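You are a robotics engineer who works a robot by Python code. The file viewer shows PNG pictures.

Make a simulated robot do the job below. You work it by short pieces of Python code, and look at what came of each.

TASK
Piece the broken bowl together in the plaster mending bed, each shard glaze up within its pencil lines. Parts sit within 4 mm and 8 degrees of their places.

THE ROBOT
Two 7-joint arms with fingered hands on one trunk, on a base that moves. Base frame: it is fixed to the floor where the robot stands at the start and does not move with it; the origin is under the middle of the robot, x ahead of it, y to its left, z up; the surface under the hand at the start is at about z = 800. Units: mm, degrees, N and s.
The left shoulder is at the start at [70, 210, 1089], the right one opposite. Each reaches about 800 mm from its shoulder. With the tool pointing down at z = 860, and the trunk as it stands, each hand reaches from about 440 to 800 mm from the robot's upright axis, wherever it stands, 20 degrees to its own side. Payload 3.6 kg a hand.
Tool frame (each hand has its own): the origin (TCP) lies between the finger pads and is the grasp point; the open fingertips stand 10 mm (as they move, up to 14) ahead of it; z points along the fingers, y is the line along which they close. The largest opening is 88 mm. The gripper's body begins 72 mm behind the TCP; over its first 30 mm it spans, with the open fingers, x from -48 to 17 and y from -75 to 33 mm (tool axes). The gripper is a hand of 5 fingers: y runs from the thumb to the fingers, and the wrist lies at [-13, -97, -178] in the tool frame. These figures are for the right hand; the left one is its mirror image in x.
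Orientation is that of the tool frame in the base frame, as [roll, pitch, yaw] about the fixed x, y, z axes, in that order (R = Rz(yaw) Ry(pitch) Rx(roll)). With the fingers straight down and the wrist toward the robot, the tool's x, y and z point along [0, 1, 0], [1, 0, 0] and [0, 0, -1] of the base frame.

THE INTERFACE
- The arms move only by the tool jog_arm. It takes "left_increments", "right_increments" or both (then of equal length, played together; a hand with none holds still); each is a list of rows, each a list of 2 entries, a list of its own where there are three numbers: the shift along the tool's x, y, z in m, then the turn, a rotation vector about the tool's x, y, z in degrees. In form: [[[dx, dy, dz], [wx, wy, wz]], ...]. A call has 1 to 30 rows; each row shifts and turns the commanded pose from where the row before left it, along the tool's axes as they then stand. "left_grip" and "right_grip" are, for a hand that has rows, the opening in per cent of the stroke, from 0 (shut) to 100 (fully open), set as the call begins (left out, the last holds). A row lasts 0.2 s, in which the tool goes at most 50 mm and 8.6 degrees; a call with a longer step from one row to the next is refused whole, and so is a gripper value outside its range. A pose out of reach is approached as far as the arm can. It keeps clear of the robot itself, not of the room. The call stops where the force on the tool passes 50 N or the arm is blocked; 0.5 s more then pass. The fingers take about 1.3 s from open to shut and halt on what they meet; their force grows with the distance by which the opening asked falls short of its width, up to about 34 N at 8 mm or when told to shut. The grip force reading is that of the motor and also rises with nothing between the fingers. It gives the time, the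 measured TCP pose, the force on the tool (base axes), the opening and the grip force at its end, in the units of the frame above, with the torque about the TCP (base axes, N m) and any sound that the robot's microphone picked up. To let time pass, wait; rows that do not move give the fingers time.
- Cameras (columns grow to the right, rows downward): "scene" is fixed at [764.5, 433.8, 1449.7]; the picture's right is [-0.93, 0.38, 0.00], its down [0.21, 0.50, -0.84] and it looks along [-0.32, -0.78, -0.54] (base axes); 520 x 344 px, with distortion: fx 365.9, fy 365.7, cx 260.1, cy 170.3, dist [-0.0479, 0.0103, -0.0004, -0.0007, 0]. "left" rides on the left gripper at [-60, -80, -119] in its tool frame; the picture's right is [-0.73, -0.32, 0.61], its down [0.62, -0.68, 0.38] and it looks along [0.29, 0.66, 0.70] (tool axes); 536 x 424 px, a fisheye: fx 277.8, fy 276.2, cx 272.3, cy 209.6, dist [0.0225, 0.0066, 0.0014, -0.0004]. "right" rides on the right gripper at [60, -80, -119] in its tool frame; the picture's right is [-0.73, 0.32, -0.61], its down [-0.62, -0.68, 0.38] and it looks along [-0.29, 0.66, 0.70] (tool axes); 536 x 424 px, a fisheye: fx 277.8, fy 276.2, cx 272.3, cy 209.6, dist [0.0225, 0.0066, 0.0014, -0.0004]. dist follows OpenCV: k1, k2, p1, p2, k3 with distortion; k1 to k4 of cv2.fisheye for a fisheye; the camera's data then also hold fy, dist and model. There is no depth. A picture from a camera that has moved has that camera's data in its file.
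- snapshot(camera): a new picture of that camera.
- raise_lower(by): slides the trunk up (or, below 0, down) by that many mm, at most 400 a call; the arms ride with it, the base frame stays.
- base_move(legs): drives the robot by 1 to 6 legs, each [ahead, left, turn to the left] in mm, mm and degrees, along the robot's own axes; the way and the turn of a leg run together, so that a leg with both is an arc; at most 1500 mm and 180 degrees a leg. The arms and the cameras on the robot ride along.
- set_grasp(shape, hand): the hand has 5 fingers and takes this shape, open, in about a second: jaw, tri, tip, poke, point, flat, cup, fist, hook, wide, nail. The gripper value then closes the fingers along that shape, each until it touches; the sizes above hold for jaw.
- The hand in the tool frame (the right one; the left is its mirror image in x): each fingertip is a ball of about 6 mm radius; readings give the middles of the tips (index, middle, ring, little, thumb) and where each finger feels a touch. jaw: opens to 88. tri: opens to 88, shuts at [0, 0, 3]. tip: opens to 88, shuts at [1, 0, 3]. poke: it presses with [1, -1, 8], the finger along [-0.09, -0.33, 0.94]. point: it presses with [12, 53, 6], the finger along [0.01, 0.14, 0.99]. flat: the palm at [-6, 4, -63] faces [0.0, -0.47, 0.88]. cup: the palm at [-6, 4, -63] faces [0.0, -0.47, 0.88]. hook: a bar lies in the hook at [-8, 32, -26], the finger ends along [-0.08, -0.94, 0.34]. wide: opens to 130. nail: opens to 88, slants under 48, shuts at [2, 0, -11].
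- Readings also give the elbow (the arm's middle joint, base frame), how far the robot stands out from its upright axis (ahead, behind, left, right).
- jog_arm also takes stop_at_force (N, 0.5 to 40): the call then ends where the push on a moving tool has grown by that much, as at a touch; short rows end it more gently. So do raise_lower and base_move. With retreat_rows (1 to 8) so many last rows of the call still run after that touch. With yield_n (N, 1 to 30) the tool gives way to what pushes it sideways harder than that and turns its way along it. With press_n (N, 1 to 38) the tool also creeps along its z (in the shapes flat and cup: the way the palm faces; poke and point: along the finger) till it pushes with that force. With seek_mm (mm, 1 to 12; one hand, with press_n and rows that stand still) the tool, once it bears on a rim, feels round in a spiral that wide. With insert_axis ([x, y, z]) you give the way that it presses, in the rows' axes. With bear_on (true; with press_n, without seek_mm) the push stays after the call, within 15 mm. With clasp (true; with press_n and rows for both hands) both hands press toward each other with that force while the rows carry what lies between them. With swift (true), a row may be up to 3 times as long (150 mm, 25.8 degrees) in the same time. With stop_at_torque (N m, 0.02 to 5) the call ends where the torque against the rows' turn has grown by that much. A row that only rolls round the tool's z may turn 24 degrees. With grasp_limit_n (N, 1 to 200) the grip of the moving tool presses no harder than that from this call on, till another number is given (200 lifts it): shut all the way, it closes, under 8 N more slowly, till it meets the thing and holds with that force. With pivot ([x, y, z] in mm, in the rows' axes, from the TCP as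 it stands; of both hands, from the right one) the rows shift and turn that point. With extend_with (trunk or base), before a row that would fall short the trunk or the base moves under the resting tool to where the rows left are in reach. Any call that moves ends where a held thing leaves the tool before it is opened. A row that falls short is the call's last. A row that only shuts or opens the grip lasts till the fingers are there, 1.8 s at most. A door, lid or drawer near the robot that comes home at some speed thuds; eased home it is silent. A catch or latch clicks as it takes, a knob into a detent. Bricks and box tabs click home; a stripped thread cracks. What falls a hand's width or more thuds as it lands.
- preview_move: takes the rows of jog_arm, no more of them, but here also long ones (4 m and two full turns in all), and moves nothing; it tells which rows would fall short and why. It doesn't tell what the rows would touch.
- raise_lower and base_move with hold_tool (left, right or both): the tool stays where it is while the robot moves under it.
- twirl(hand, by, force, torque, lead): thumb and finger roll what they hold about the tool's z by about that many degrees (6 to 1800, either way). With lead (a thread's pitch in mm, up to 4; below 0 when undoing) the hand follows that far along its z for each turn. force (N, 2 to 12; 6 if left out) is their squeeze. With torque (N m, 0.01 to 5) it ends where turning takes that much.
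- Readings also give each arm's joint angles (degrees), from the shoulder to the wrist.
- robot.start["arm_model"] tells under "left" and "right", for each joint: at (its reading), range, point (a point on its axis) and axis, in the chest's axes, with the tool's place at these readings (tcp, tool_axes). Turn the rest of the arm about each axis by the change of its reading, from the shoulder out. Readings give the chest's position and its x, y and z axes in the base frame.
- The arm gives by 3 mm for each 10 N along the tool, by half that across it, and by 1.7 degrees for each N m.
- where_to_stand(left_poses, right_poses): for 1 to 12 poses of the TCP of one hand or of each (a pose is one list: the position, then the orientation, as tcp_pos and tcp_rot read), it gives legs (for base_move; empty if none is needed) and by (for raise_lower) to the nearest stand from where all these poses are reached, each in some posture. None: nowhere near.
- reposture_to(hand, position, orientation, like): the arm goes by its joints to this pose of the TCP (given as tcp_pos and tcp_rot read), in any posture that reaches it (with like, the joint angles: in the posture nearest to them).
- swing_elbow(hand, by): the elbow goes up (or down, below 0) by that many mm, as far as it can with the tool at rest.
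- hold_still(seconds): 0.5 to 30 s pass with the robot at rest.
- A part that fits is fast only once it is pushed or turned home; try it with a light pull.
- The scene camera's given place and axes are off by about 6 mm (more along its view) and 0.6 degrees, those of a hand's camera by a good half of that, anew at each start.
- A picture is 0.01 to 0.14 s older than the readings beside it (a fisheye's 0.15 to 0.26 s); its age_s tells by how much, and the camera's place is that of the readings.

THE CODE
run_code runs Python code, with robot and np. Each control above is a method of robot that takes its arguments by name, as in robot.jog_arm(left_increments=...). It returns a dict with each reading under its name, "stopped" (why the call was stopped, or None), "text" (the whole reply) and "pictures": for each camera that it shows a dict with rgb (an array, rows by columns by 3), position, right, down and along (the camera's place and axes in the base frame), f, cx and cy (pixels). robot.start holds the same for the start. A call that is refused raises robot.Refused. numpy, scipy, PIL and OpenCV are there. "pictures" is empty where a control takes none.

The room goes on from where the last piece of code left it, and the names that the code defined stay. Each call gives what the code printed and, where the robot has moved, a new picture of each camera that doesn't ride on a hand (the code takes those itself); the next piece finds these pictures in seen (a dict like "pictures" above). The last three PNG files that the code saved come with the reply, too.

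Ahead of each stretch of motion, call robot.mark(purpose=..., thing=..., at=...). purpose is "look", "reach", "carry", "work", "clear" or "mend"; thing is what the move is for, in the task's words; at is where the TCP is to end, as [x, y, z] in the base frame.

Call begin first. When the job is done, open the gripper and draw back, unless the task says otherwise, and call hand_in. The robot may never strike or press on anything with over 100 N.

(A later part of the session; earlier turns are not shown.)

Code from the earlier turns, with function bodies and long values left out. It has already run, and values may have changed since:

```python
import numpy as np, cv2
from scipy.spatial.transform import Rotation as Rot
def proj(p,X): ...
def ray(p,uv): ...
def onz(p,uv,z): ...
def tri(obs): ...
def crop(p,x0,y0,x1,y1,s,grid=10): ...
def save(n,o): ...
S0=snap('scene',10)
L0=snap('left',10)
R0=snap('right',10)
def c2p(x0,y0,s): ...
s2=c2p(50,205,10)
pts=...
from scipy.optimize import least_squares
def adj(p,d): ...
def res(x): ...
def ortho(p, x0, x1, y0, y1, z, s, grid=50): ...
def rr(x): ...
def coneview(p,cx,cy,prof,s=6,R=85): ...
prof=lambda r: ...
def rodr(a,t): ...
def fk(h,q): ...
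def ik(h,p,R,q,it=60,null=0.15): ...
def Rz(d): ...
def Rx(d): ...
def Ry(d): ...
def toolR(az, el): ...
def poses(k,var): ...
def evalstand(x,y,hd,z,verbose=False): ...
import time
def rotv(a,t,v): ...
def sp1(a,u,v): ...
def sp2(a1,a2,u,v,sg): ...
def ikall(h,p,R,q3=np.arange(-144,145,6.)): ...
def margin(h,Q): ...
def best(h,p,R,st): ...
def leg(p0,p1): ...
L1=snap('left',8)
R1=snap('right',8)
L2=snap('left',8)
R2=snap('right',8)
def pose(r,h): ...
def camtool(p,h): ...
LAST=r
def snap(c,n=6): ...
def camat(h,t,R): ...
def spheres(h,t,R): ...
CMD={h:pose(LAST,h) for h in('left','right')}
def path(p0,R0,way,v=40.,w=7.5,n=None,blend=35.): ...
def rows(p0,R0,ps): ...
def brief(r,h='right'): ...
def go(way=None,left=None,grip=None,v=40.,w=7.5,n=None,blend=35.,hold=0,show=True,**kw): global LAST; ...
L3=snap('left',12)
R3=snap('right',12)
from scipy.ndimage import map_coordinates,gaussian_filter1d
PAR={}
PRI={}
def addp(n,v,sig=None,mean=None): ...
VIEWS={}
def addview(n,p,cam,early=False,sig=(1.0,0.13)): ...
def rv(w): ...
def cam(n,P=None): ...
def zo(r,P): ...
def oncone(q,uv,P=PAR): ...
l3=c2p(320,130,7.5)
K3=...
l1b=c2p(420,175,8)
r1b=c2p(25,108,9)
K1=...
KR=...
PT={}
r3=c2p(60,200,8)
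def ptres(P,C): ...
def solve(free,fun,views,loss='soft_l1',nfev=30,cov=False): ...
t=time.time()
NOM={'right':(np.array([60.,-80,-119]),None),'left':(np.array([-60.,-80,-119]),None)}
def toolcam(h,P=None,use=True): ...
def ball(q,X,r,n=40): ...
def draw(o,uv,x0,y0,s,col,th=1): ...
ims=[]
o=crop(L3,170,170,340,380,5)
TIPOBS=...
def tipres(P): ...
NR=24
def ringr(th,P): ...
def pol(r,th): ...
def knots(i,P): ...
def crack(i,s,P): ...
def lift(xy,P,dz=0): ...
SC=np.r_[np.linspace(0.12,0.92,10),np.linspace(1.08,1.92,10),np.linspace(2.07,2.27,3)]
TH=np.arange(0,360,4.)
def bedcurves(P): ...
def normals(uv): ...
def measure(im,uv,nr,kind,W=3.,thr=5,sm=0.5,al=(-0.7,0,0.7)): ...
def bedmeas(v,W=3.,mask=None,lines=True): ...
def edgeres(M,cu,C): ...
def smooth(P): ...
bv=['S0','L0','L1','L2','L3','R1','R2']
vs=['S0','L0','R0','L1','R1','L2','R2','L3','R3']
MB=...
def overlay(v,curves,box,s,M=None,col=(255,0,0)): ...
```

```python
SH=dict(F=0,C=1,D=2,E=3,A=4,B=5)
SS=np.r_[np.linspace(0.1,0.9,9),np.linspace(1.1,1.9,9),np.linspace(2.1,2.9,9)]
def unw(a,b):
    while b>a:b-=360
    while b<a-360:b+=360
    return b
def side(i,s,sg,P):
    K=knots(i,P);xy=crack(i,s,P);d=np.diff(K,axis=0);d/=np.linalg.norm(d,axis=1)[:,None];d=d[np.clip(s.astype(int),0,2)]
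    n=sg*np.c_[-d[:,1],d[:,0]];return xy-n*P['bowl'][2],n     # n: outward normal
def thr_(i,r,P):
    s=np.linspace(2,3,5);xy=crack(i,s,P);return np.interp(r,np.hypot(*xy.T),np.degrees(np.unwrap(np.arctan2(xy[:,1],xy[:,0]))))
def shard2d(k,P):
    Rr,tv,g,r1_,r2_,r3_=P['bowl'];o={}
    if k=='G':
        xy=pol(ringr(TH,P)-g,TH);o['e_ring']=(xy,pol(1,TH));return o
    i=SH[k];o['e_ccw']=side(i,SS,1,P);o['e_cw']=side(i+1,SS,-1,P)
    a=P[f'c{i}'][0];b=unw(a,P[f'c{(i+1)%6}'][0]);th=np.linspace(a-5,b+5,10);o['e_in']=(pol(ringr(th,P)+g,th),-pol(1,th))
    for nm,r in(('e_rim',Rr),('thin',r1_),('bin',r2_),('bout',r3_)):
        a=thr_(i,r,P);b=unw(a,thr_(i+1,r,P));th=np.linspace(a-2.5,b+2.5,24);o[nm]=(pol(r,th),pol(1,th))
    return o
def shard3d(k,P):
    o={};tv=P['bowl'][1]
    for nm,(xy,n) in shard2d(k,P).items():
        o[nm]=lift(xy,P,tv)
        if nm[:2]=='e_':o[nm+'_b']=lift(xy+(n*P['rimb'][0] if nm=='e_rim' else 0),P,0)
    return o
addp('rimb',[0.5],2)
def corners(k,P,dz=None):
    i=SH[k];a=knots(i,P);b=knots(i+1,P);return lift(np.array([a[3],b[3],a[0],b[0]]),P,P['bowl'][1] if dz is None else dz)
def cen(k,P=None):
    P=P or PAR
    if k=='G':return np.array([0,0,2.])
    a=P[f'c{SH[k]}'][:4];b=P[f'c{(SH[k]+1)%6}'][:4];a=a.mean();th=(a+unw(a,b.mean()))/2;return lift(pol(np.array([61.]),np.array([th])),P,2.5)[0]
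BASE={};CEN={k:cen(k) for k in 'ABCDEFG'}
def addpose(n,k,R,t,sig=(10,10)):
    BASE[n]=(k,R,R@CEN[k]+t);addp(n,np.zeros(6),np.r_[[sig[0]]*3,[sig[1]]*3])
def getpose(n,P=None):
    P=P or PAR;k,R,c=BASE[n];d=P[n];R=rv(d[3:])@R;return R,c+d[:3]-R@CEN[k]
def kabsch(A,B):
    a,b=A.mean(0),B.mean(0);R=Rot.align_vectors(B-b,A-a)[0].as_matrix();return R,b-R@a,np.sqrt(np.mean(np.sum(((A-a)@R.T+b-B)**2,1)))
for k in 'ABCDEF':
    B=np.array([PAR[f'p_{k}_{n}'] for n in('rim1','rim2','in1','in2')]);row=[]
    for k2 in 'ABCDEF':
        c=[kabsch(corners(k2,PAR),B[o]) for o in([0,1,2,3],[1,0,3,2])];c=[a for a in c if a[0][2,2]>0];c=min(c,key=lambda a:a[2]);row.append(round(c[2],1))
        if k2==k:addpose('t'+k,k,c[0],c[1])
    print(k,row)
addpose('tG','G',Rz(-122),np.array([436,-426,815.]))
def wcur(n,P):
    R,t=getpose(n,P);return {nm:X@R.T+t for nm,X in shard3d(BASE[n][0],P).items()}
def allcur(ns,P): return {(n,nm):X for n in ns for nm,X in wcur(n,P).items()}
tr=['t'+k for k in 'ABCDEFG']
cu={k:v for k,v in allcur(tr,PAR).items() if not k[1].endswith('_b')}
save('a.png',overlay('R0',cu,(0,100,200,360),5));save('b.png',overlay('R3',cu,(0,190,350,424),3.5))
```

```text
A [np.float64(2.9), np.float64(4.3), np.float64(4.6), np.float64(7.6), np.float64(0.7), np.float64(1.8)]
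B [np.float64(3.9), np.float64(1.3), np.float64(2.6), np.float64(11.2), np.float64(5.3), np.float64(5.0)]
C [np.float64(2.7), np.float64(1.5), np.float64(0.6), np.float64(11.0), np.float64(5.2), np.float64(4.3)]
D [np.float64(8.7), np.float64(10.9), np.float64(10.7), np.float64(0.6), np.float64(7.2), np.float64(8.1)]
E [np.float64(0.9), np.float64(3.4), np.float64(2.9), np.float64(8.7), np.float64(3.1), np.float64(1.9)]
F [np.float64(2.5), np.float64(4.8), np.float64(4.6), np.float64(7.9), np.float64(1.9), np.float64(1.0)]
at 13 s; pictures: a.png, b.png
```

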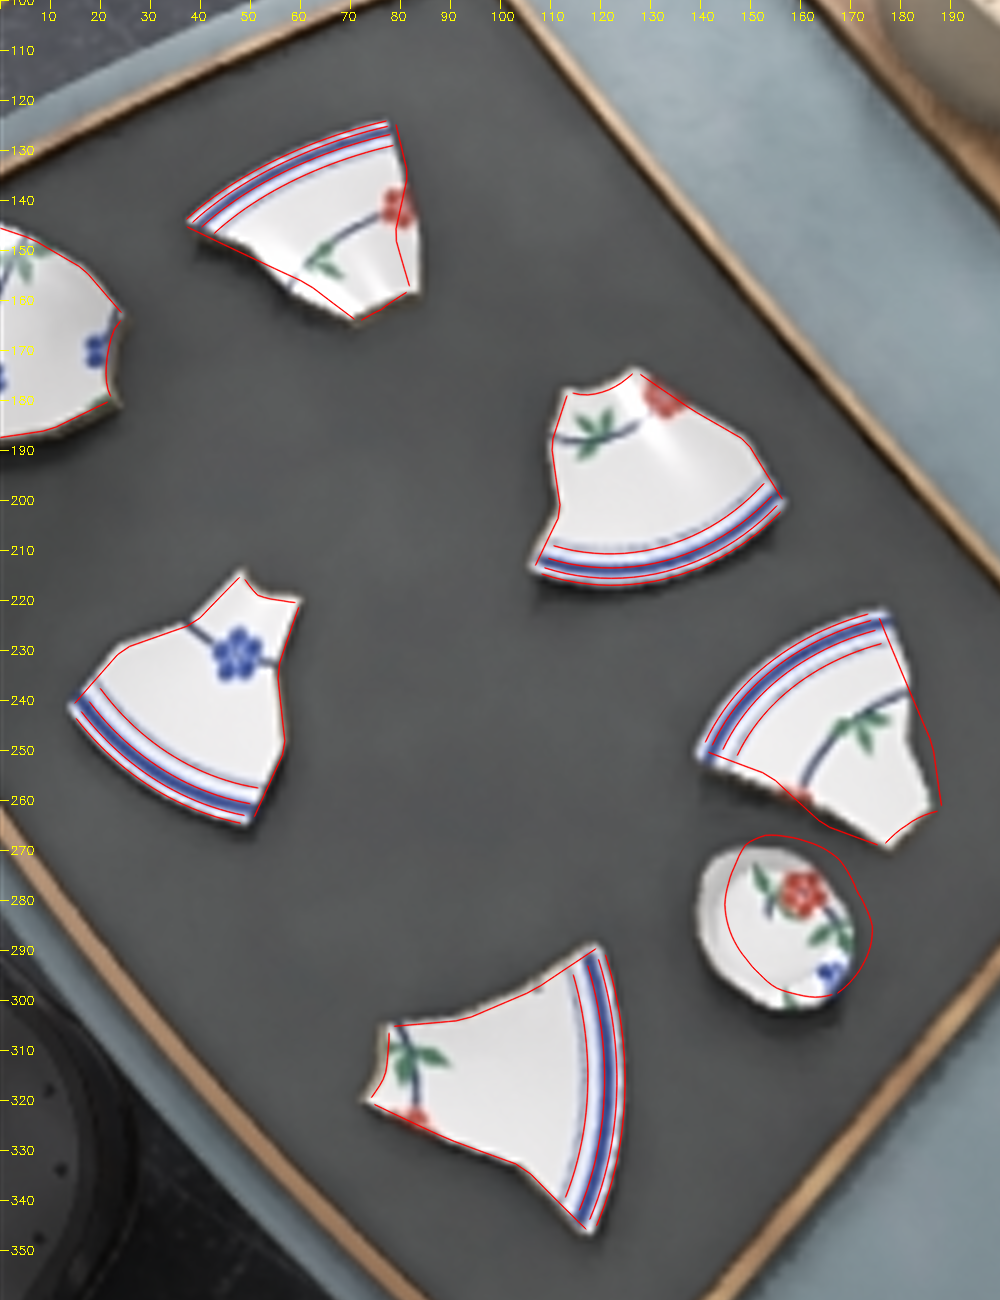

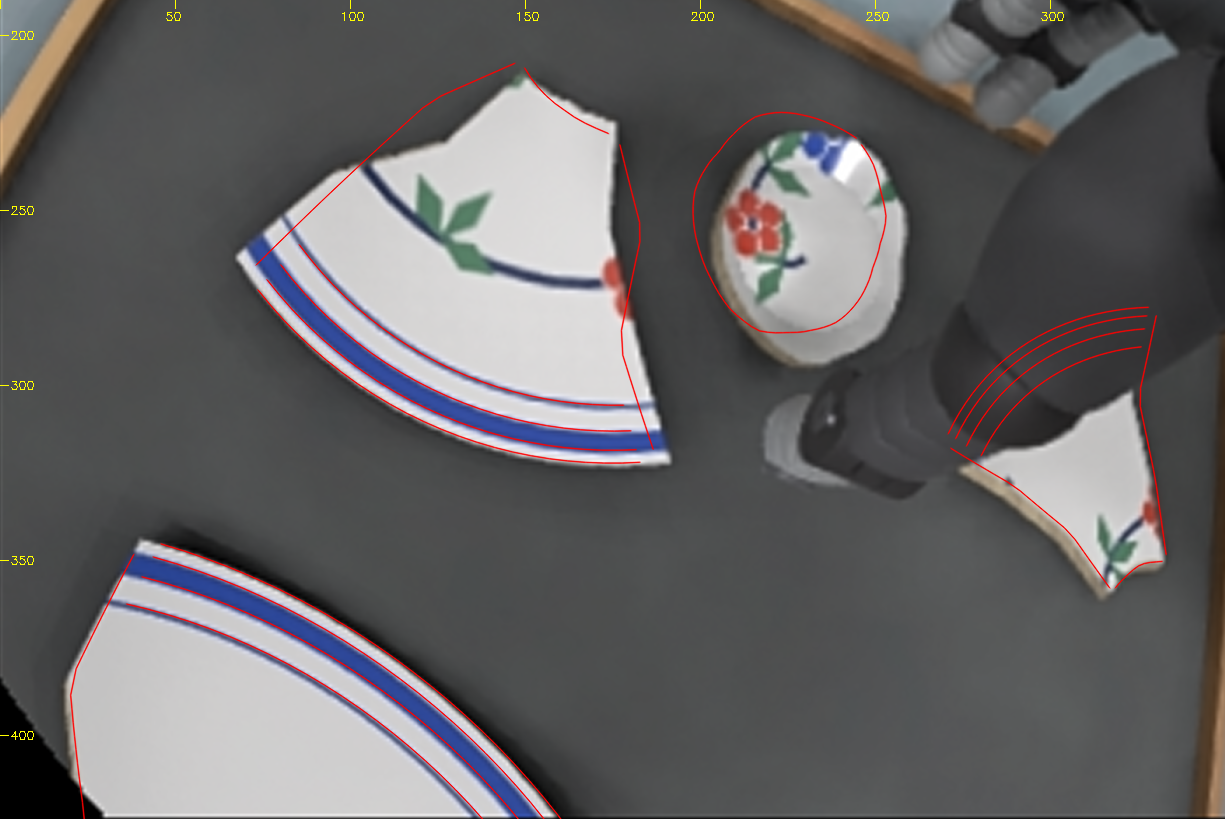

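```python
SH=dict(F=0,C=1,D=2,A=3,E=4,B=5);CEN={k:cen(k) for k in 'ABCDEFG'}
for k in 'ABCDEF':
    B=np.array([PAR[f'p_{k}_{n}'] for n in('rim1','rim2','in1','in2')])
    c=[kabsch(corners(k,PAR),B[o]) for o in([0,1,2,3],[1,0,3,2])];c=min([a for a in c if a[0][2,2]>0],key=lambda a:a[2]);addpose('t'+k,k,c[0],c[1])
X=onz(cam('R3'),np.array([231.5,261]),815.);addpose('tG','G',Rz(-122),X-[0,0,5])
def handmask(v):
    p=VIEWS[v];m=np.zeros(p['gray'].shape,np.uint8)
    if p['cam']=='right':
        ft=np.array(p['read']['right_fingertips']);q=toolcam('right')
        cv2.fillPoly(m,[np.array([(322,160),(345,148),(536,160),(536,424),(405,424),(398,330),(360,282),(330,300),(300,322),(275,326),(262,337),(238,333),(222,320),(226,300),(236,293),(262,287),(265,280),(278,255),(296,225),(328,203)])],1)
        for X,b in zip(ft[[0,1,4]],[(335,175),(345,195),(245,318)]):
            u=proj(q,X);cv2.line(m,tuple(np.round(u).astype(int)),b,1,30 if b[1]>300 else 24)
    return m>0
def shmeas(n,v,W=2.5,use=None,mask=None,thr=9):
    q=cam(v);p=VIEWS[v];im=p['img'];k=BASE[n][0];R,t=getpose(n);cu=wcur(n,PAR);s2=shard2d(k,PAR);M=[]
    hm=p.get('hm');hm=handmask(v) if hm is None else hm;p['hm']=hm
    scale=q['f']/np.linalg.norm(R@CEN[k]+t-q['position'])
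    def free(uv):
        i=np.clip(np.round(uv).astype(int),0,[im.shape[1]-1,im.shape[0]-1]);ok=~hm[i[:,1],i[:,0]]
        if p['model']=='fisheye':ok&=np.hypot(uv[:,0]-272,uv[:,1]-210)<300
        return ok
    for nm,(xy,n2) in s2.items():
        if use and nm not in use:continue
        X=cu[nm];N=np.c_[n2,np.zeros(len(n2))]@R.T;d=q['position']-X;d/=np.linalg.norm(d,axis=1)[:,None];fr=(N*d).sum(1)
        Ns=(lift(xy+n2,PAR)-lift(xy,PAR))@R.T
        uv=proj(q,X);nr=normals(uv);nr*=np.sign(((proj(q,X+Ns)-uv)*nr).sum(1))[:,None]
        todo=[]
        if nm[:2]=='e_':
            ub=proj(q,cu[nm+'_b']);wd=((ub-uv)*nr).sum(1)
            if nm=='e_rim' and scale<1.1:continue
            todo.append((nm,uv,im[...,2] if nm!='e_rim' else im[...,2]*1.0,'down',W if nm!='e_rim' else min(W,1.8),(wd<0.3),0.35))
            todo.append((nm+'_b',ub,im[...,0],'down',min(W,2),wd>2.2,0.5))
            todo.append((nm,uv,im[...,2]-0.62*im[...,0],'down',min(W,2),wd>2.2,0.5))
        elif nm=='thin':todo.append((nm,uv,im[...,0],'ridge',W,np.ones(len(uv),bool),0.3))
        elif scale>0.85:todo.append((nm,uv,im[...,0],'down' if nm=='bin' else'up',min(W,2),np.ones(len(uv),bool),0.4))
        for key,u,ch,kind,w,sel,sg in todo:
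            m,ok,val=measure(ch,u,nr,kind,w,thr);ok&=sel&free(u)&free(m)
            if nm in('e_ccw','e_cw'):ok&=np.hypot(*xy.T)<PAR['bowl'][3]+3
            if mask is not None:ok&=mask(key,X,u)
            if ok.any():M.append((v,(n,key),np.where(ok)[0],m[ok],nr[ok],sg))
    return M
TV={'tA':['S0','L0','R0','R1'],'tB':['S0','L0'],'tC':['S0','R0','R1','R3'],'tD':['S0','R0'],'tE':['S0','R0','R3'],'tF':['S0','R0','R3'],'tG':['S0','R0','R1','R3']}
t=time.time()
for W in(4,2.5):
  for n in tr:
    M=sum([shmeas(n,v,W) for v in TV[n]],[]);e=solve([n],lambda P,C:edgeres(M,allcur([n],P),C),TV[n],nfev=8)[0]
    print(n,sum(len(m[2]) for m in M),round(e,2),PAR[n])
print(time.time()-t)
cu={k:v for k,v in allcur(tr,PAR).items() if not k[1].endswith('_b')};MS=sum([shmeas(n,v,2) for n in tr for v in TV[n]],[])
save('a.png',overlay('R0',cu,(0,100,200,360),5,MS));save('b.png',overlay('R3',cu,(0,190,350,424),4,MS))
```

```text
Traceback (most recent call last):
  File "code23", line 47, in <module>
    M=sum([shmeas(n,v,W) for v in TV[n]],[]);e=solve([n],lambda P,C:edgeres(M,allcur([n],P),C),TV[n],nfev=8)[0]
           ~~~~~~^^^^^^^
  File "code23", line 17, in shmeas
    hm=p.get('hm');hm=handmask(v) if hm is None else hm;p['hm']=hm
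                      ~~~~~~~~^^^
  File "code23", line 10, in handmask
    ft=np.array(p['read']['right_fingertips']);q=toolcam('right')
                ~~~~~~~~~^^^^^^^^^^^^^^^^^^^^
KeyError: 'right_fingertips'
at 13 s; pictures: none, as the robot has not moved
```

```python
R1['read']=robot.start;L1['read']=robot.start
t=time.time()
for W in(4,2.5):
  for n in tr:
    M=sum([shmeas(n,v,W) for v in TV[n]],[]);e=solve([n],lambda P,C:edgeres(M,allcur([n],P),C),TV[n],nfev=8)[0]
    print(n,sum(len(m[2]) for m in M),round(e,2),PAR[n])
print(time.time()-t)
cu={k:v for k,v in allcur(tr,PAR).items() if not k[1].endswith('_b')};MS=sum([shmeas(n,v,2) for n in tr for v in TV[n]],[])
save('a.png',overlay('R0',cu,(0,100,200,360),5,MS));save('b.png',overlay('R3',cu,(0,190,350,424),4,MS))
```

```text
tA 169 2.43 [ 1.4   3.99  3.29 -1.48  2.4   0.71]
tB 81 1.93 [-2.99 -1.46 -4.54 -7.3   0.86  2.13]
tC 193 2.96 [-0.2  -0.52  3.98 -3.65  2.81 -0.97]
tD 72 0.75 [-2.31  0.16  4.65  2.64  1.48  0.06]
tE 218 3.23 [-0.36 -1.38 -0.96 -2.41 -1.33  0.4 ]
tF 131 1.85 [ 5.81 -2.55  2.07 -1.73  2.    1.99]
tG 208 2.03 [ 0.15  0.09  5.64  0.95 -0.49  7.23]
tA 210 1.48 [ 2.24  6.12  3.52 -5.71  2.31 -0.54]
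tB 74 1.55 [-15.67 -10.25 -11.9   -0.38  -9.68  10.03]
tC 190 1.4 [-0.13 -0.28  3.75 -2.78  2.48 -0.84]
tD 96 0.91 [-0.96 -0.16  4.92  3.77  4.81  0.75]
tE 237 0.94 [-0.44 -1.37 -0.64 -1.64 -1.65  0.47]
tF 134 1.5 [ 6.15 -3.49  1.63 -3.81  3.78  2.35]
tG 244 1.21 [ 0.51 -0.1   5.43 -0.49  0.67 10.8 ]
7.898737668991089
at 13 s; pictures: a.png, b.png
```

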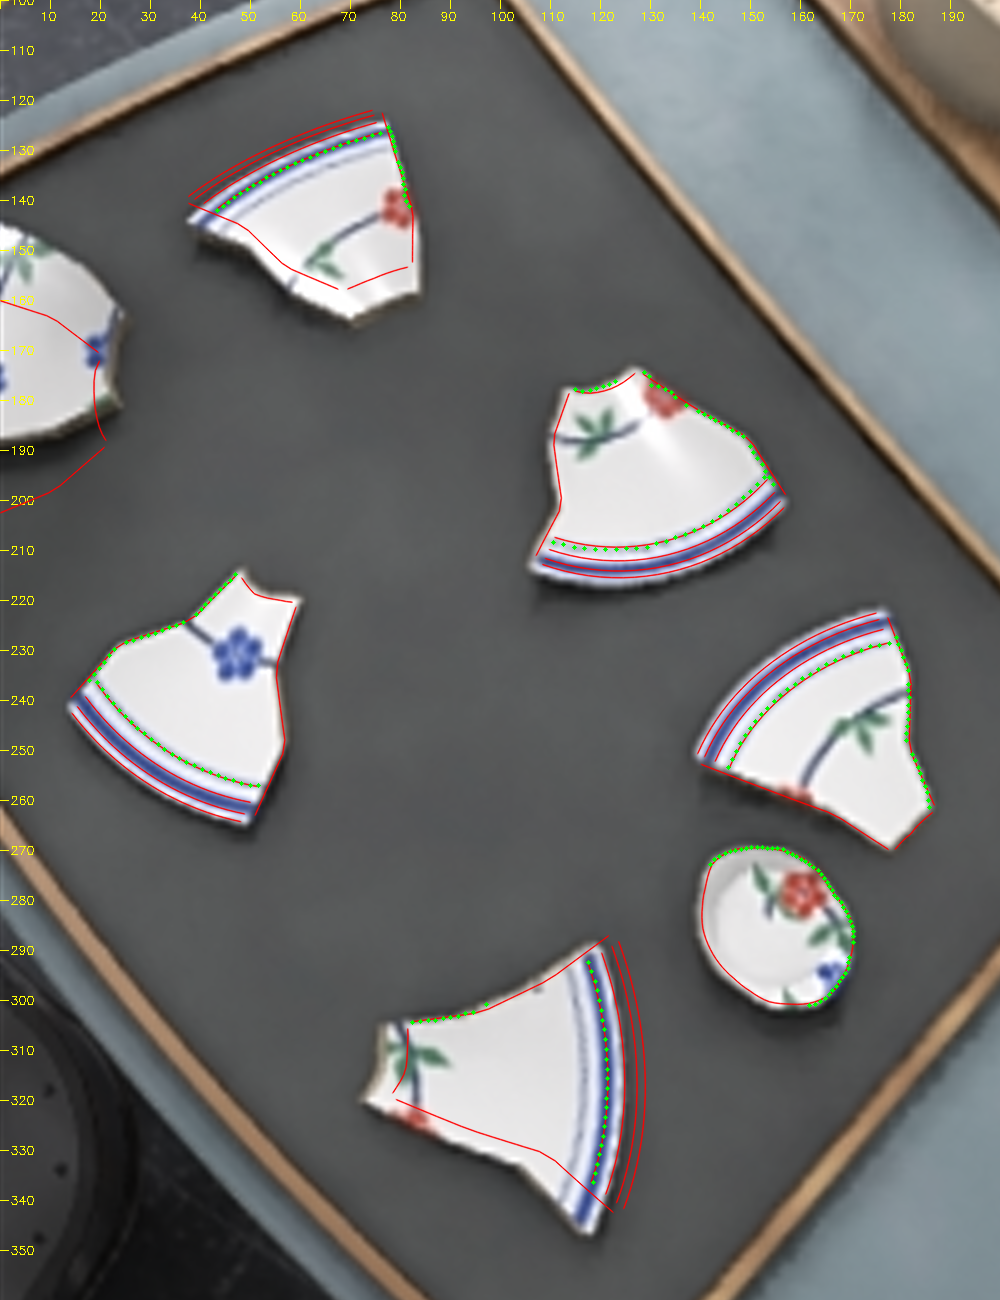

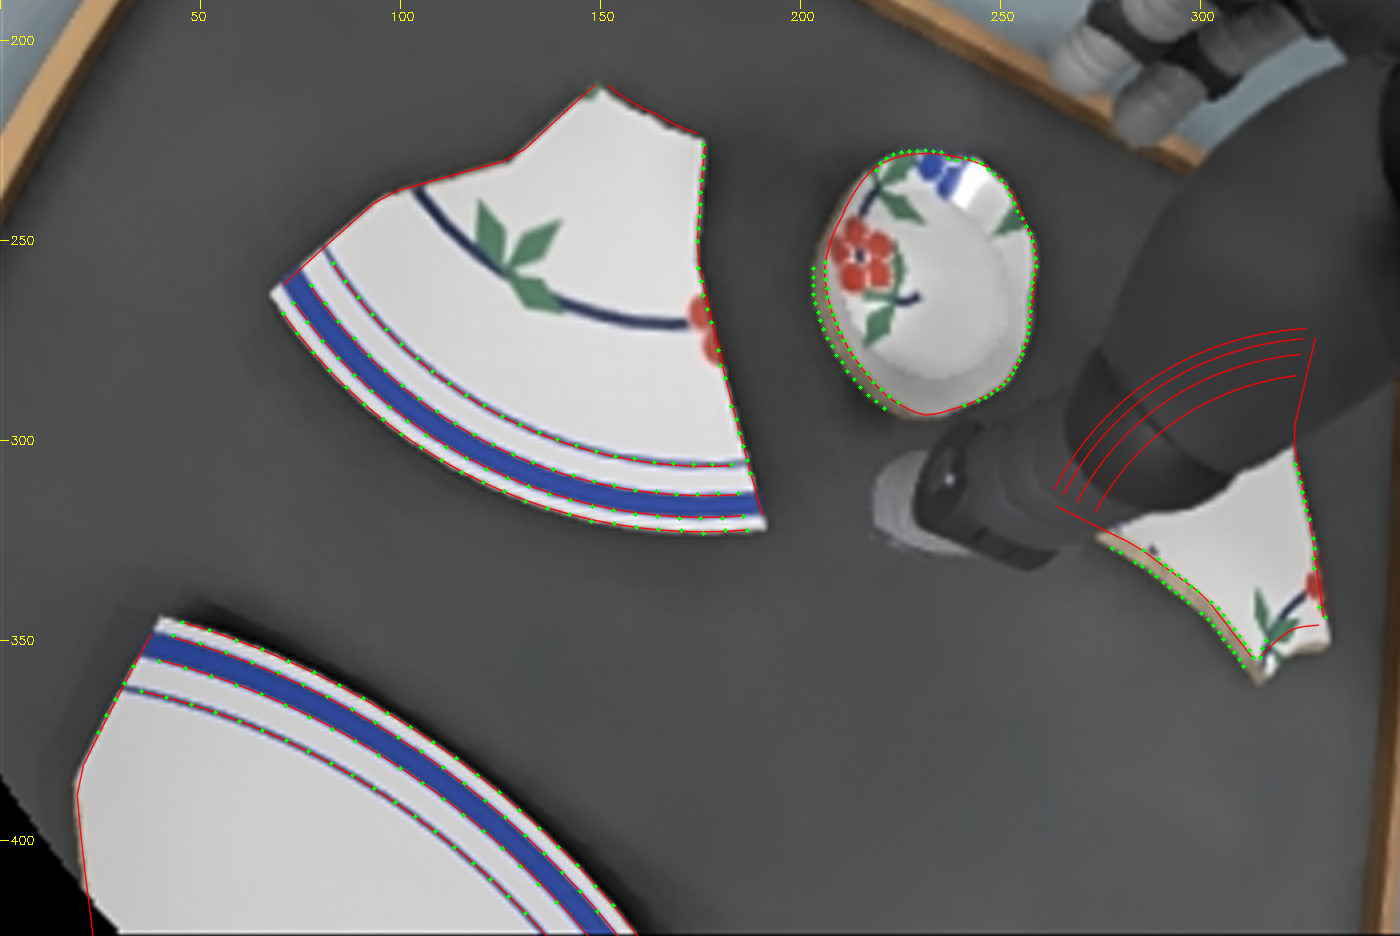

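```python
def shard2d(k,P):
    Rr,tv,g,r1_,r2_,r3_=P['bowl'];o={}
    if k=='G':
        xy=pol(ringr(TH,P)-g,TH);o['e_ring']=(xy,pol(1,TH));return o
    i=SH[k];o['e_ccw']=side(i,SS,1,P);o['e_cw']=side(i+1,SS,-1,P)
    a=P[f'c{i}'][0];b=unw(a,P[f'c{(i+1)%6}'][0]);th=np.linspace(a-5,b+5,10);o['e_in']=(pol(ringr(th,P)+g,th),-pol(1,th))
    a=thr_(i,np.array([Rr,r1_,r2_,r3_,(r2_+r3_)/2]),P);b=thr_(i+1,np.array([Rr,r1_,r2_,r3_,(r2_+r3_)/2]),P)
    for j,(nm,r) in enumerate((('e_rim',Rr),('thin',r1_),('bin',r2_),('bout',r3_),('band',(r2_+r3_)/2))):
        th=np.linspace(a[j]-2.5,unw(a[j],b[j])+2.5,24);o[nm]=(pol(r,th),pol(1,th))
    return o
def shard3d(k,P):
    o={};tv=P['bowl'][1]
    for nm,(xy,n) in shard2d(k,P).items():
        o[nm]=lift(xy,P,tv)
        if nm[:2]=='e_':o[nm+'_b']=lift(xy+(n*P['rimb'][0] if nm=='e_rim' else 0),P,0);o[nm+'_m']=0.55*o[nm]+0.45*o[nm+'_b']
    return o
def shmeas(n,v,W=2.5,use=None,mask=None,thr=9):
    q=cam(v);p=VIEWS[v];im=p['img'];k=BASE[n][0];R,t=getpose(n);cu=wcur(n,PAR);s2=shard2d(k,PAR);M=[]
    hm=p.get('hm');hm=handmask(v) if hm is None else hm;p['hm']=hm
    scale=q['f']/np.linalg.norm(R@CEN[k]+t-q['position'])
    def free(uv):
        i=np.clip(np.round(uv).astype(int),0,[im.shape[1]-1,im.shape[0]-1]);ok=~hm[i[:,1],i[:,0]]
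        if p['model']=='fisheye':ok&=np.hypot(uv[:,0]-272,uv[:,1]-210)<300
        return ok
    for nm,(xy,n2) in s2.items():
        if use and nm not in use:continue
        X=cu[nm];Ns=(lift(xy+n2,PAR)-lift(xy,PAR))@R.T
        uv=proj(q,X);nr=normals(uv);sc=((proj(q,X+Ns)-uv)*nr).sum(1);nr*=np.sign(sc)[:,None];sc=np.abs(sc);al=np.ones(len(uv),bool)
        todo=[]
        if nm[:2]=='e_':
            ub=proj(q,cu[nm+'_b']);wd=((ub-uv)*nr).sum(1);rim=nm=='e_rim';s0=(sc>1.1) if rim else al
            todo.append((nm,uv,im[...,2],'down',min(W,1.8) if rim else W,(wd<0.4)&s0,0.35))
            todo.append((nm+'_m',proj(q,cu[nm+'_m']),im[...,0],'down',W,(wd>=0.4)&(wd<=2.4)&s0,0.6))
            todo.append((nm+'_b',ub,im[...,0],'down',min(W,1.6),(wd>2.4)&s0,0.6))
            todo.append((nm,uv,im[...,2]-0.5*im[...,0],'down',min(W,2),(wd>2.4)&s0,0.6))
        elif nm=='thin':todo.append((nm,uv,im[...,0],'ridge',min(W,2.5),sc>0.95,0.3))
        elif nm=='band':todo.append((nm,uv,im[...,0],'ridge',W,sc<=1.1,0.35))
        else:todo.append((nm,uv,im[...,0],'down' if nm=='bin' else'up',min(W,2.5),sc>1.1,0.4))
        for key,u,ch,kind,w,sel,sg in todo:
            if not sel.any():continue
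            m,ok,val=measure(ch,u,nr,kind,w,thr,sm=1.0 if key=='band' else 0.5);ok&=sel&free(u)&free(m)
            if nm in('e_ccw','e_cw'):ok&=np.hypot(*xy.T)<PAR['bowl'][3]+3
            if mask is not None:ok&=mask(key,X,u)
            if ok.any():M.append((v,(n,key),np.where(ok)[0],m[ok],nr[ok],sg))
    return M
addp('zt',[805],5)
def restres(ns,cu,P):
    r=[]
    for n in ns:
        if BASE[n][0]=='G':r+=list(getpose(n,P)[0][:2,2]*57.3/0.3)
        else:
            R,t=getpose(n,P);c=R@CEN[BASE[n][0]]+t;X=cu[n,'e_rim_b'];i=X[:,2].argmin()
            r+=[(cu[n,'e_in_b'][:,2].min()-P['zt'][0])/0.4,(X[i,2]-P['zt'][0])/0.4,(X[0,2]-X[-1,2])/3]
    return np.array(r)
for k in 'ABCDEF':PAR['t'+k][:]=0
def cornres(n,P):
    k=n[1];R,t=getpose(n,P);A=corners(k,P)@R.T+t;B=np.array([P[f'p_{k}_{m}'] for m in('rim1','rim2','in1','in2')])
    o=min(([0,1,2,3],[1,0,3,2]),key=lambda o:np.abs(A-B[o]).sum());return (A-B[o]).ravel()/1.5
for W in(2.5,2):
  for n in tr:
    M=sum([shmeas(n,v,W) for v in TV[n]],[]);e=solve([n],lambda P,C:np.r_[edgeres(M,allcur([n],P),C),cornres(n,P) if n!='tG' else []],TV[n],nfev=6)[0]
    print(n,sum(len(m[2]) for m in M),round(e,2),PAR[n])
for k in list(PT):
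    if k[0] not in 'bt':PT.pop(k)
def joint(nfev=5):
    global MB,MS
    MB=sum([bedmeas(v,2) for v in bv],[]);MS=sum([shmeas(n,v,2) for n in tr for v in TV[n]],[])
    def f(P,C):
        cu=allcur(tr,P);return np.r_[edgeres(MB,bedcurves(P),C),smooth(P),edgeres(MS,cu,C),restres(tr,cu,P),ptres(P,C),tipres(P)]
    return solve(['m_scene','m_left','m_right','odo','bed','prof','bedR','ring','bowl','rimb','zt']+[f'c{i}' for i in range(6)]+['v_'+v for v in vs]+tr+['p_'+k for k in PT],f,vs,nfev=nfev,cov=True)
t=time.time();e,sd=joint(4);print(e,time.time()-t)
for k in sd:print(k,PAR[k].round(4).tolist() if k=='prof' else PAR[k],sd[k] if k!='ring' else '')
```

```text
tA 321 0.72 [-0.01 -0.28  0.56 -0.23  0.62 -0.37]
tB 159 1.07 [-0.   -0.41  0.63  1.1   3.    0.2 ]
tC 322 0.88 [ 0.58  0.36  0.32  0.74  0.2  -0.03]
tD 156 0.69 [ 0.36  1.24  0.47 -0.91 -1.55 -0.44]
tE 300 1.5 [-0.28 -1.02 -0.26  0.44 -0.16  0.06]
tF 222 1.23 [ 0.46  1.09 -0.33 -0.92 -2.29  1.08]
tG 367 1.09 [ 0.4  -0.13  5.35 -0.32  0.33 11.79]
tA 323 0.64 [-0.   -0.3   0.5   0.02  0.57 -0.36]
tB 159 0.78 [ 0.05 -0.45  0.91  2.03  3.02 -0.11]
tC 326 0.85 [ 0.6   0.34  0.29  0.66  0.12 -0.03]
tD 163 0.68 [ 0.41  1.24  0.37 -0.84 -1.68 -0.45]
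tE 295 0.99 [-0.23 -1.01  0.    1.08 -0.27 -0.02]
tF 220 0.76 [ 0.21  1.08 -1.07  0.44 -1.72  0.53]
tG 367 1.01 [ 0.43 -0.19  5.37 -0.34  0.34 11.9 ]
0.6052399895035065 47.45751595497131
m_scene [ 2.65  2.88 -9.77 -0.04  0.59  0.18] [1.93 1.33 1.63 0.06 0.11 0.09]
m_left [ 3.23 -1.35  6.6   0.15  0.22  0.1 ] [0.43 0.46 0.77 0.1  0.1  0.1 ]
m_right [ 3.54  2.04 -7.05  0.17  0.06 -0.19] [0.39 0.44 0.73 0.1  0.09 0.09]
odo [-1.88  0.17 -0.05] [1.2  1.16 0.1 ]
bed [ 859.92 -260.44  836.88] [0.58 0.63 1.03]
prof [0.6116, 0.0001] [0.01 0.  ]
bedR [ 79.88 866.75 807.44  19.5 ] [0.17 0.99 1.08 2.  ]
ring [28.53 27.48 26.9  26.79 26.03 24.66 23.7  24.47 25.39 25.95 26.38 27.55 29.19 29.76 27.39 26.39 25.98 24.97 24.32 23.8  24.39 26.1  26.49 27.81] 
bowl [89.63  5.46  0.14 79.34 83.81 87.55] [0.21 0.2  0.06 0.18 0.19 0.2 ]
rimb [0.19] [1.99]
zt [806.34] [1.03]
c0 [-13.01 -17.79 -13.89  -8.75  48.38  68.44] [0.33 0.16 0.25 0.38 0.6  1.02]
c1 [-67.64 -64.3  -61.95 -69.53  47.25  67.47] [0.35 0.22 0.14 0.25 1.3  0.41]
c2 [-135.35 -138.67 -130.73 -136.93   47.4    69.21] [0.37 0.19 0.15 0.49 0.49 0.51]
c3 [176.99 181.88 174.84 178.8   48.85  69.33] [0.34 0.17 0.15 0.41 0.43 0.57]
c4 [115.54 113.04 118.08 120.55  46.72  68.42] [0.31 0.17 0.27 0.21 0.54 1.49]
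c5 [59.98 62.89 55.2  57.51 47.78 68.1 ] [0.34 0.18 0.14 0.26 0.4  0.49]
v_S0 [ 0.  0.  0.  0.  0. -0.] [0.1  0.1  0.1  0.01 0.01 0.01]
v_L0 [ 0.19 -0.08  0.   -0.07  0.05 -0.03] [0.83 0.84 0.63 0.1  0.09 0.1 ]
v_R0 [-0.34 -0.19  0.82 -0.06 -0.05  0.06] [0.85 0.85 0.66 0.09 0.1  0.1 ]
v_L1 [ 0.32 -0.45  0.21 -0.03 -0.06 -0.  ] [0.76 0.72 0.62 0.1  0.1  0.08]
v_R1 [ 0.7  -0.49 -0.56  0.11 -0.11  0.01] [0.66 0.69 0.55 0.09 0.09 0.07]
v_L2 [-0.68  0.56  0.29  0.05  0.04  0.07] [0.76 0.73 0.62 0.1  0.1  0.08]
v_R2 [-0.23  0.48 -0.43 -0.02  0.07  0.02] [0.71 0.76 0.7  0.09 0.09 0.08]
v_L3 [-0.59 -0.48 -1.11 -0.1  -0.01 -0.06] [0.73 0.66 0.63 0.09 0.09 0.08]
v_R3 [ 0.68  0.35  0.75 -0.02  0.02 -0.04] [0.74 0.75 0.64 0.11 0.1  0.08]
tA [-0.87  0.77  0.29 -0.52  0.79 -0.41] [0.7  0.74 1.03 0.29 0.34 0.18]
tB [-0.66  0.89  0.57  0.86  1.73 -0.02] [0.8  0.81 1.06 0.38 0.43 0.23]
tC [-0.37  0.29  0.45  0.57  0.03  0.15] [0.63 0.7  1.03 0.32 0.31 0.16]
tD [-1.66  1.25  0.43 -0.9  -1.18 -0.54] [0.78 0.82 1.05 0.55 0.37 0.27]
tE [-1.34 -0.62  1.03 -0.17  0.95 -0.13] [0.77 0.9  1.04 0.28 0.41 0.15]
tF [-1.58  0.65  0.27  1.29 -0.96  0.45] [0.96 0.97 1.06 0.31 0.4  0.22]
tG [-1.79 -0.6   5.43  0.28 -0.05 11.74] [0.8  0.9  1.06 0.24 0.23 0.62]
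p_tray_xp_yp [664.82 -71.29 811.14] [0.83 0.84 1.46]
p_tray_xp_ym [ 579.26 -519.9   815.13] [0.87 1.44 1.71]
p_tray_xm_ym [ 246.82 -458.87  811.38] [1.37 1.48 2.61]
p_board_xm_yp [ 784.3  -150.18  808.83] [0.75 0.75 1.24]
p_board_xm_ym [ 749.43 -334.97  809.44] [0.96 1.01 1.67]
p_board_xp_yp [ 970.07 -185.46  807.67] [0.8  0.78 1.37]
p_board_xp_ym [ 934.91 -371.09  807.98] [0.85 1.13 1.7 ]
at 13 s; pictures: none, as the robot has not moved
```

```python
def handpose(v,h='right'):
    q=cam(v);tc=toolcam(h);M=np.stack([q['right'],q['down'],q['along']],1);Mt=np.stack([tc['right'],tc['down'],tc['along']],1)
    R=M@Mt.T;return q['position']-R@tc['position'],R
def tocmd(T,v):
    """command that puts the real hand at T, given where view v shows it to be"""
    a=handpose(v);c=VIEWS[v]['cmd'];D=c[1]@a[1].T
    return T[0]+(c[0]-a[0]),D@T[1]
R3['cmd']=CMD['right'];a=handpose('R3');print(a[0],CMD['right'][0],np.degrees(Rot.from_matrix(a[1]@CMD['right'][1].T).as_rotvec()))
Rg,tg=getpose('tG');print(tg,Rot.from_matrix(Rg).as_euler('xyz',degrees=True))
az=-115;yg=Rot.from_matrix(Rg).as_euler('xyz',degrees=True)[2];r1_=ringr(az-yg,PAR);r2_=ringr(az-yg+180,PAR);print(r1_,r2_)
u=np.r_[pol(1,az),0];TG=(np.r_[tg[:2],0]+u*(r1_-r2_)/2+[0,0,tg[2]+zo((r1_+r2_)/2,PAR)+PAR['bowl'][1]+0.3+3.3],toolR(az,0));print(TG[0])
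NV=[3]
def look(n=6,left=False):
    NV[0]+=1;nm=f'R{NV[0]}';p=snap('right',n);p['cmd']=CMD['right'];addview(nm,p,'right')
    if left:p=snap('left',n);addview(f'L{NV[0]}',p,'left')
    return nm
c=tocmd(TG,'R3')
robot.mark(purpose='reach',thing='foot shard of the bowl',at=[float(a) for a in c[0]])
r=go([(c[0]+[0,0,25],c[1]),c],v=16,blend=10)
v=look()
for W in(3,2):
    M=shmeas('tG',v,W)+shmeas('tE',v,W);print(solve(['v_'+v],lambda P,C:edgeres(M,allcur(['tG','tE'],P),C),[v],nfev=6)[0],PAR['v_'+v])
a=handpose(v);print('hand-target',a[0]-TG[0],np.degrees(Rot.from_matrix(a[1]@TG[1].T).as_rotvec()))
def tops(ns): return {k:x for k,x in allcur(ns,PAR).items() if not k[1].endswith(('_b','_m')) and k[1]!='band'}
save('a.png',overlay(v,tops(['tG','tE']),(30,130,380,380),3.5,M))
```

```text
[ 444.6  -404.09  884.09] [ 445. -405.  885.] [0.15 0.04 0.  ]
[ 426.66 -422.19  815.43] [  -0.08    0.27 -110.26]
28.303054487645078 28.669331011552483
[ 426.74 -422.02  826.63]
right meas-cmd [-2.1  4.   0.2] [-0.12  0.17  0.2 ]
t 15.8 stopped None {'right_tcp_pos': [425.0, -418.9, 827.7], 'right_tcp_rot': [179.7, 0.0, -24.8], 'right_contact_force': [0.3, 0.5, -0.6], 'right_wrist_torque': [-0.06, 0.0, -0.01], 'right_gripper_width': 66.9, 'right_finger_force': 0.0, 'right_shape': 'tri', 'right_fingertips': [[6.7, 39.1, 3.1], [-7.3, 39.9, 2.7], [-20.8, -5.8, -45.7], [-30.4, -5.8, -51.8], [0.5, -39.6, 3.2]], 'right_joint angles': [31.8, 79.3, -73.8, 72.4, 38.8, -34.7, 93.3], 'right_elbow': [389.3, -112.3, 1199.8], "right joints allow a turn about the tool's z of": [80.0, -20.0], 'chest position': [732.1, 273.0, 1269.1]}
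1.7435359802213664 [ 0.56  0.09  0.12  0.2  -0.27  0.16]
0.4925201801388871 [ 1.57  0.27 -0.95  0.06 -0.09 -0.02]
hand-target [0.07 3.36 0.9 ] [-0.11  0.12 -0.03]
at 16 s; pictures: scene, a.png
```

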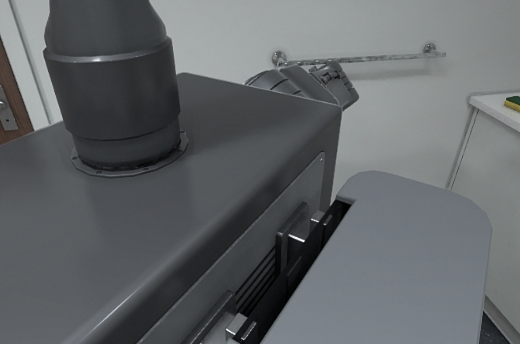

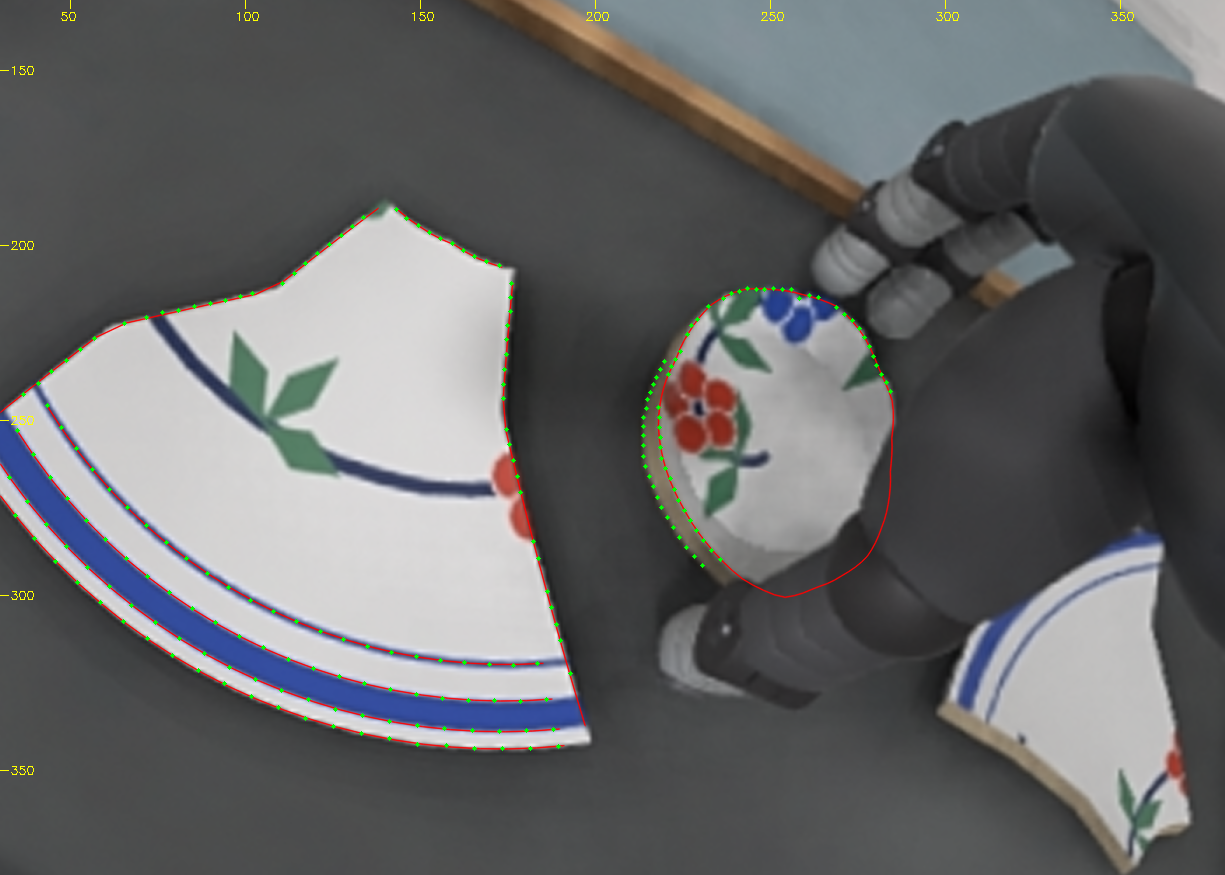

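```python
c=tocmd(TG,v)
r=go([c],n=2)
v=look()
def fitview(v,ns,Ws=(3,2),bed=False):
    for W in Ws:
        M=sum([shmeas(n,v,W) for n in ns],[]);e=solve(['v_'+v],lambda P,C:edgeres(M,allcur(ns,P),C),[v],nfev=6)[0]
    print(v,'rms',round(e,2),'n',sum(len(m[2]) for m in M),PAR['v_'+v]);return M
M=fitview(v,['tG','tE'])
a=handpose(v);err=a[0]-TG[0];print('hand-target',err,np.degrees(Rot.from_matrix(a[1]@TG[1].T).as_rotvec()))
Z=[[[0,0,0],[0,0,0]]]
def jog(**k):
    global LAST
    LAST=robot.jog_arm(**k);brief(LAST);return LAST
if np.linalg.norm(err)<1.8:
    r=jog(right_increments=Z*2,right_grip=0,grasp_limit_n=8)
    v2=look();save('a.png',overlay(v2,tops(['tG','tE']),(150,150,350,350),5))
```

```text
right meas-cmd [-0.9  1.7  0.7] [-0.14  0.24  0.17]
t 16.6 stopped None {'right_tcp_pos': [426.2, -424.6, 827.3], 'right_tcp_rot': [179.8, 0.0, -24.8], 'right_contact_force': [0.7, 0.7, -0.4], 'right_wrist_torque': [-0.02, 0.01, -0.02], 'right_gripper_width': 66.9, 'right_finger_force': 0.1, 'right_shape': 'tri', 'right_fingertips': [[6.7, 39.1, 3.1], [-7.3, 39.9, 2.7], [-20.8, -5.8, -45.7], [-30.4, -5.8, -51.8], [0.5, -39.6, 3.2]], 'right_joint angles': [32.4, 78.4, -73.6, 70.8, 40.0, -34.6, 91.5], 'right_elbow': [390.4, -111.2, 1197.2], "right joints allow a turn about the tool's z of": [80.0, -20.0], 'chest position': [732.2, 272.9, 1269.1]}
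R5 rms 1.3 n 75 [0.84 1.85 2.97 0.19 0.02 0.36]
hand-target [-0.12 -0.28  3.85] [0.18 0.11 0.32]
at 17 s; pictures: scene
```

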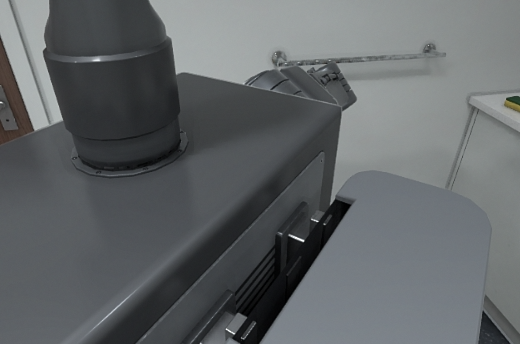

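```python
def coarse(key,v,ns,rng=4.,step=1.,extra=None):
    """grid search across the view for the first three numbers of PAR[key]"""
    q=cam(v);x0=PAR[key].copy();c=np.mean([getpose(n)[0]@CEN[BASE[n][0]]+getpose(n)[1] for n in ns],0) if ns else PAR['bed']
    d=c-q['position'];d/=np.linalg.norm(d);a=np.cross(d,q['down']);a/=np.linalg.norm(a);b=np.cross(d,a);bs=(-1,None)
    for i in np.arange(-rng,rng+.1,step):
        for j in np.arange(-rng,rng+.1,step):
            PAR[key]=x0+np.r_[i*a+j*b,0,0,0];M=sum([shmeas(n,v,1.5) for n in ns],[])+(extra() if extra else [])
            sc=sum(len(m[2])*(2 if m[1][1][:2]=='e_' and 'rim' not in m[1][1] else 1) for m in M)
            if sc>bs[0]:bs=(sc,PAR[key].copy())
    PAR[key]=bs[1];return bs[0]
def fitview(v,ns,Ws=(2.5,2,2),co=True):
    if co:PAR['v_'+v][:]=0;coarse('v_'+v,v,ns)
    for W in Ws:
        M=sum([shmeas(n,v,W) for n in ns],[]);e=solve(['v_'+v],lambda P,C:edgeres(M,allcur(ns,P),C),[v],nfev=6)[0]
    print(v,'rms',round(e,2),'n',sum(len(m[2]) for m in M),PAR['v_'+v]);return M
t=time.time();M=fitview(v,['tG','tE']);print(time.time()-t)
a=handpose(v);err=a[0]-TG[0];print('hand-target',err,np.degrees(Rot.from_matrix(a[1]@TG[1].T).as_rotvec()),'hand-cmd',a[0]-CMD['right'][0])
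save('a.png',overlay(v,tops(['tG','tE']),(30,130,380,380),3.5,M))
v=look();M=fitview(v,['tG','tE']);a=handpose(v);err=a[0]-TG[0];print('hand-target',err,VIEWS[v]['position'],VIEWS['R5']['position'])
```

```text
R5 rms 0.57 n 223 [ 2.11  2.07 -0.39  0.03  0.01 -0.  ]
8.240329504013062
hand-target [0.84 0.15 0.62] [ 0.02  0.1  -0.04] hand-cmd [0.51 4.42 0.61]
R6 rms 0.58 n 223 [ 2.11  2.07 -0.39  0.03  0.01 -0.  ]
hand-target [0.84 0.15 0.62] [ 513.9 -376.9  946.5] [ 513.9 -376.9  946.5]
at 17 s; pictures: a.png
```

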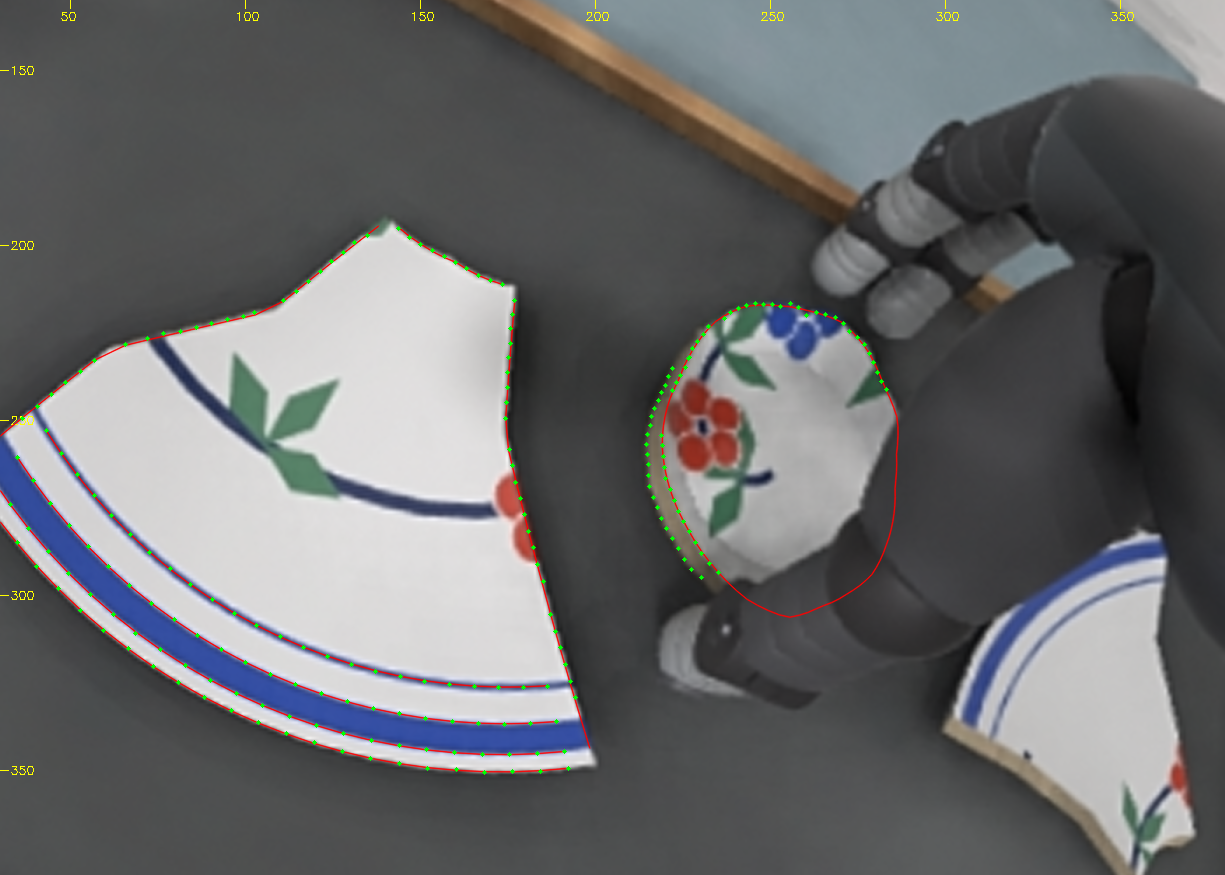

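```python
r=jog(right_increments=Z,right_grip=0,grasp_limit_n=8)
v=look();M=fitview(v,['tE'])
BASE['hG']=BASE['tG'];addp('hG',PAR['tG'].copy(),np.array([5,5,5,5,5,5.]))
def fitpose(n,vs_,Ws=(3,2,2),co=False,**k):
    if co:coarse(n,vs_[0],[n])
    for W in Ws:
        M=sum([shmeas(n,v,W,**k) for v in vs_],[]);e,sd=solve([n],lambda P,C:edgeres(M,allcur([n],P),C),vs_,nfev=6,cov=True)
    print(n,'rms',round(e,2),'n',sum(len(m[2]) for m in M),PAR[n],'sd',sd[n]);return M
M=fitpose('hG',[v]);print(PAR['hG']-PAR['tG'])
save('a.png',overlay(v,tops(['hG','tE']),(170,170,340,345),6,M))
```

```text
t 17.9 stopped None {'right_tcp_pos': [426.1, -424.6, 827.3], 'right_tcp_rot': [179.8, 0.0, -24.8], 'right_contact_force': [-0.1, 0.3, 0.5], 'right_mean force': [0.12, -0.04, 0.07], 'right_wrist_torque': [0.0, 0.0, 0.0], 'right_gripper_width': 51.0, 'right_finger_force': 7.9, 'right_shape': 'tri', 'right_fingertips': [[8.4, 28.6, 2.8], [-8.3, 28.9, 2.7], [-21.3, -6.5, -46.7], [-30.7, -6.3, -52.6], [-0.1, -35.0, 3.2]], 'right_touch': [[5.0, 24.8, 3.3], [-4.4, 25.5, 2.6], None, None, [-1.4, -29.4, 2.8]], 'right_joint angles': [32.4, 78.4, -73.6, 70.8, 39.9, -34.6, 91.5], 'right_elbow': [390.4, -111.2, 1197.2], "right joints allow a turn about the tool's z of": [80.0, -20.0], 'chest position': [732.1, 273.0, 1269.1]}
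R7 rms 0.42 n 153 [ 1.77  1.02 -0.57 -0.05 -0.05 -0.05]
hG rms 0.41 n 55 [-1.21  1.04  5.46 -0.46 -1.29  9.65] sd [0.83 0.82 1.59 1.02 0.71 1.37]
[ 0.58  1.64  0.03 -0.74 -1.24 -2.08]
at 18 s; pictures: scene, a.png
```

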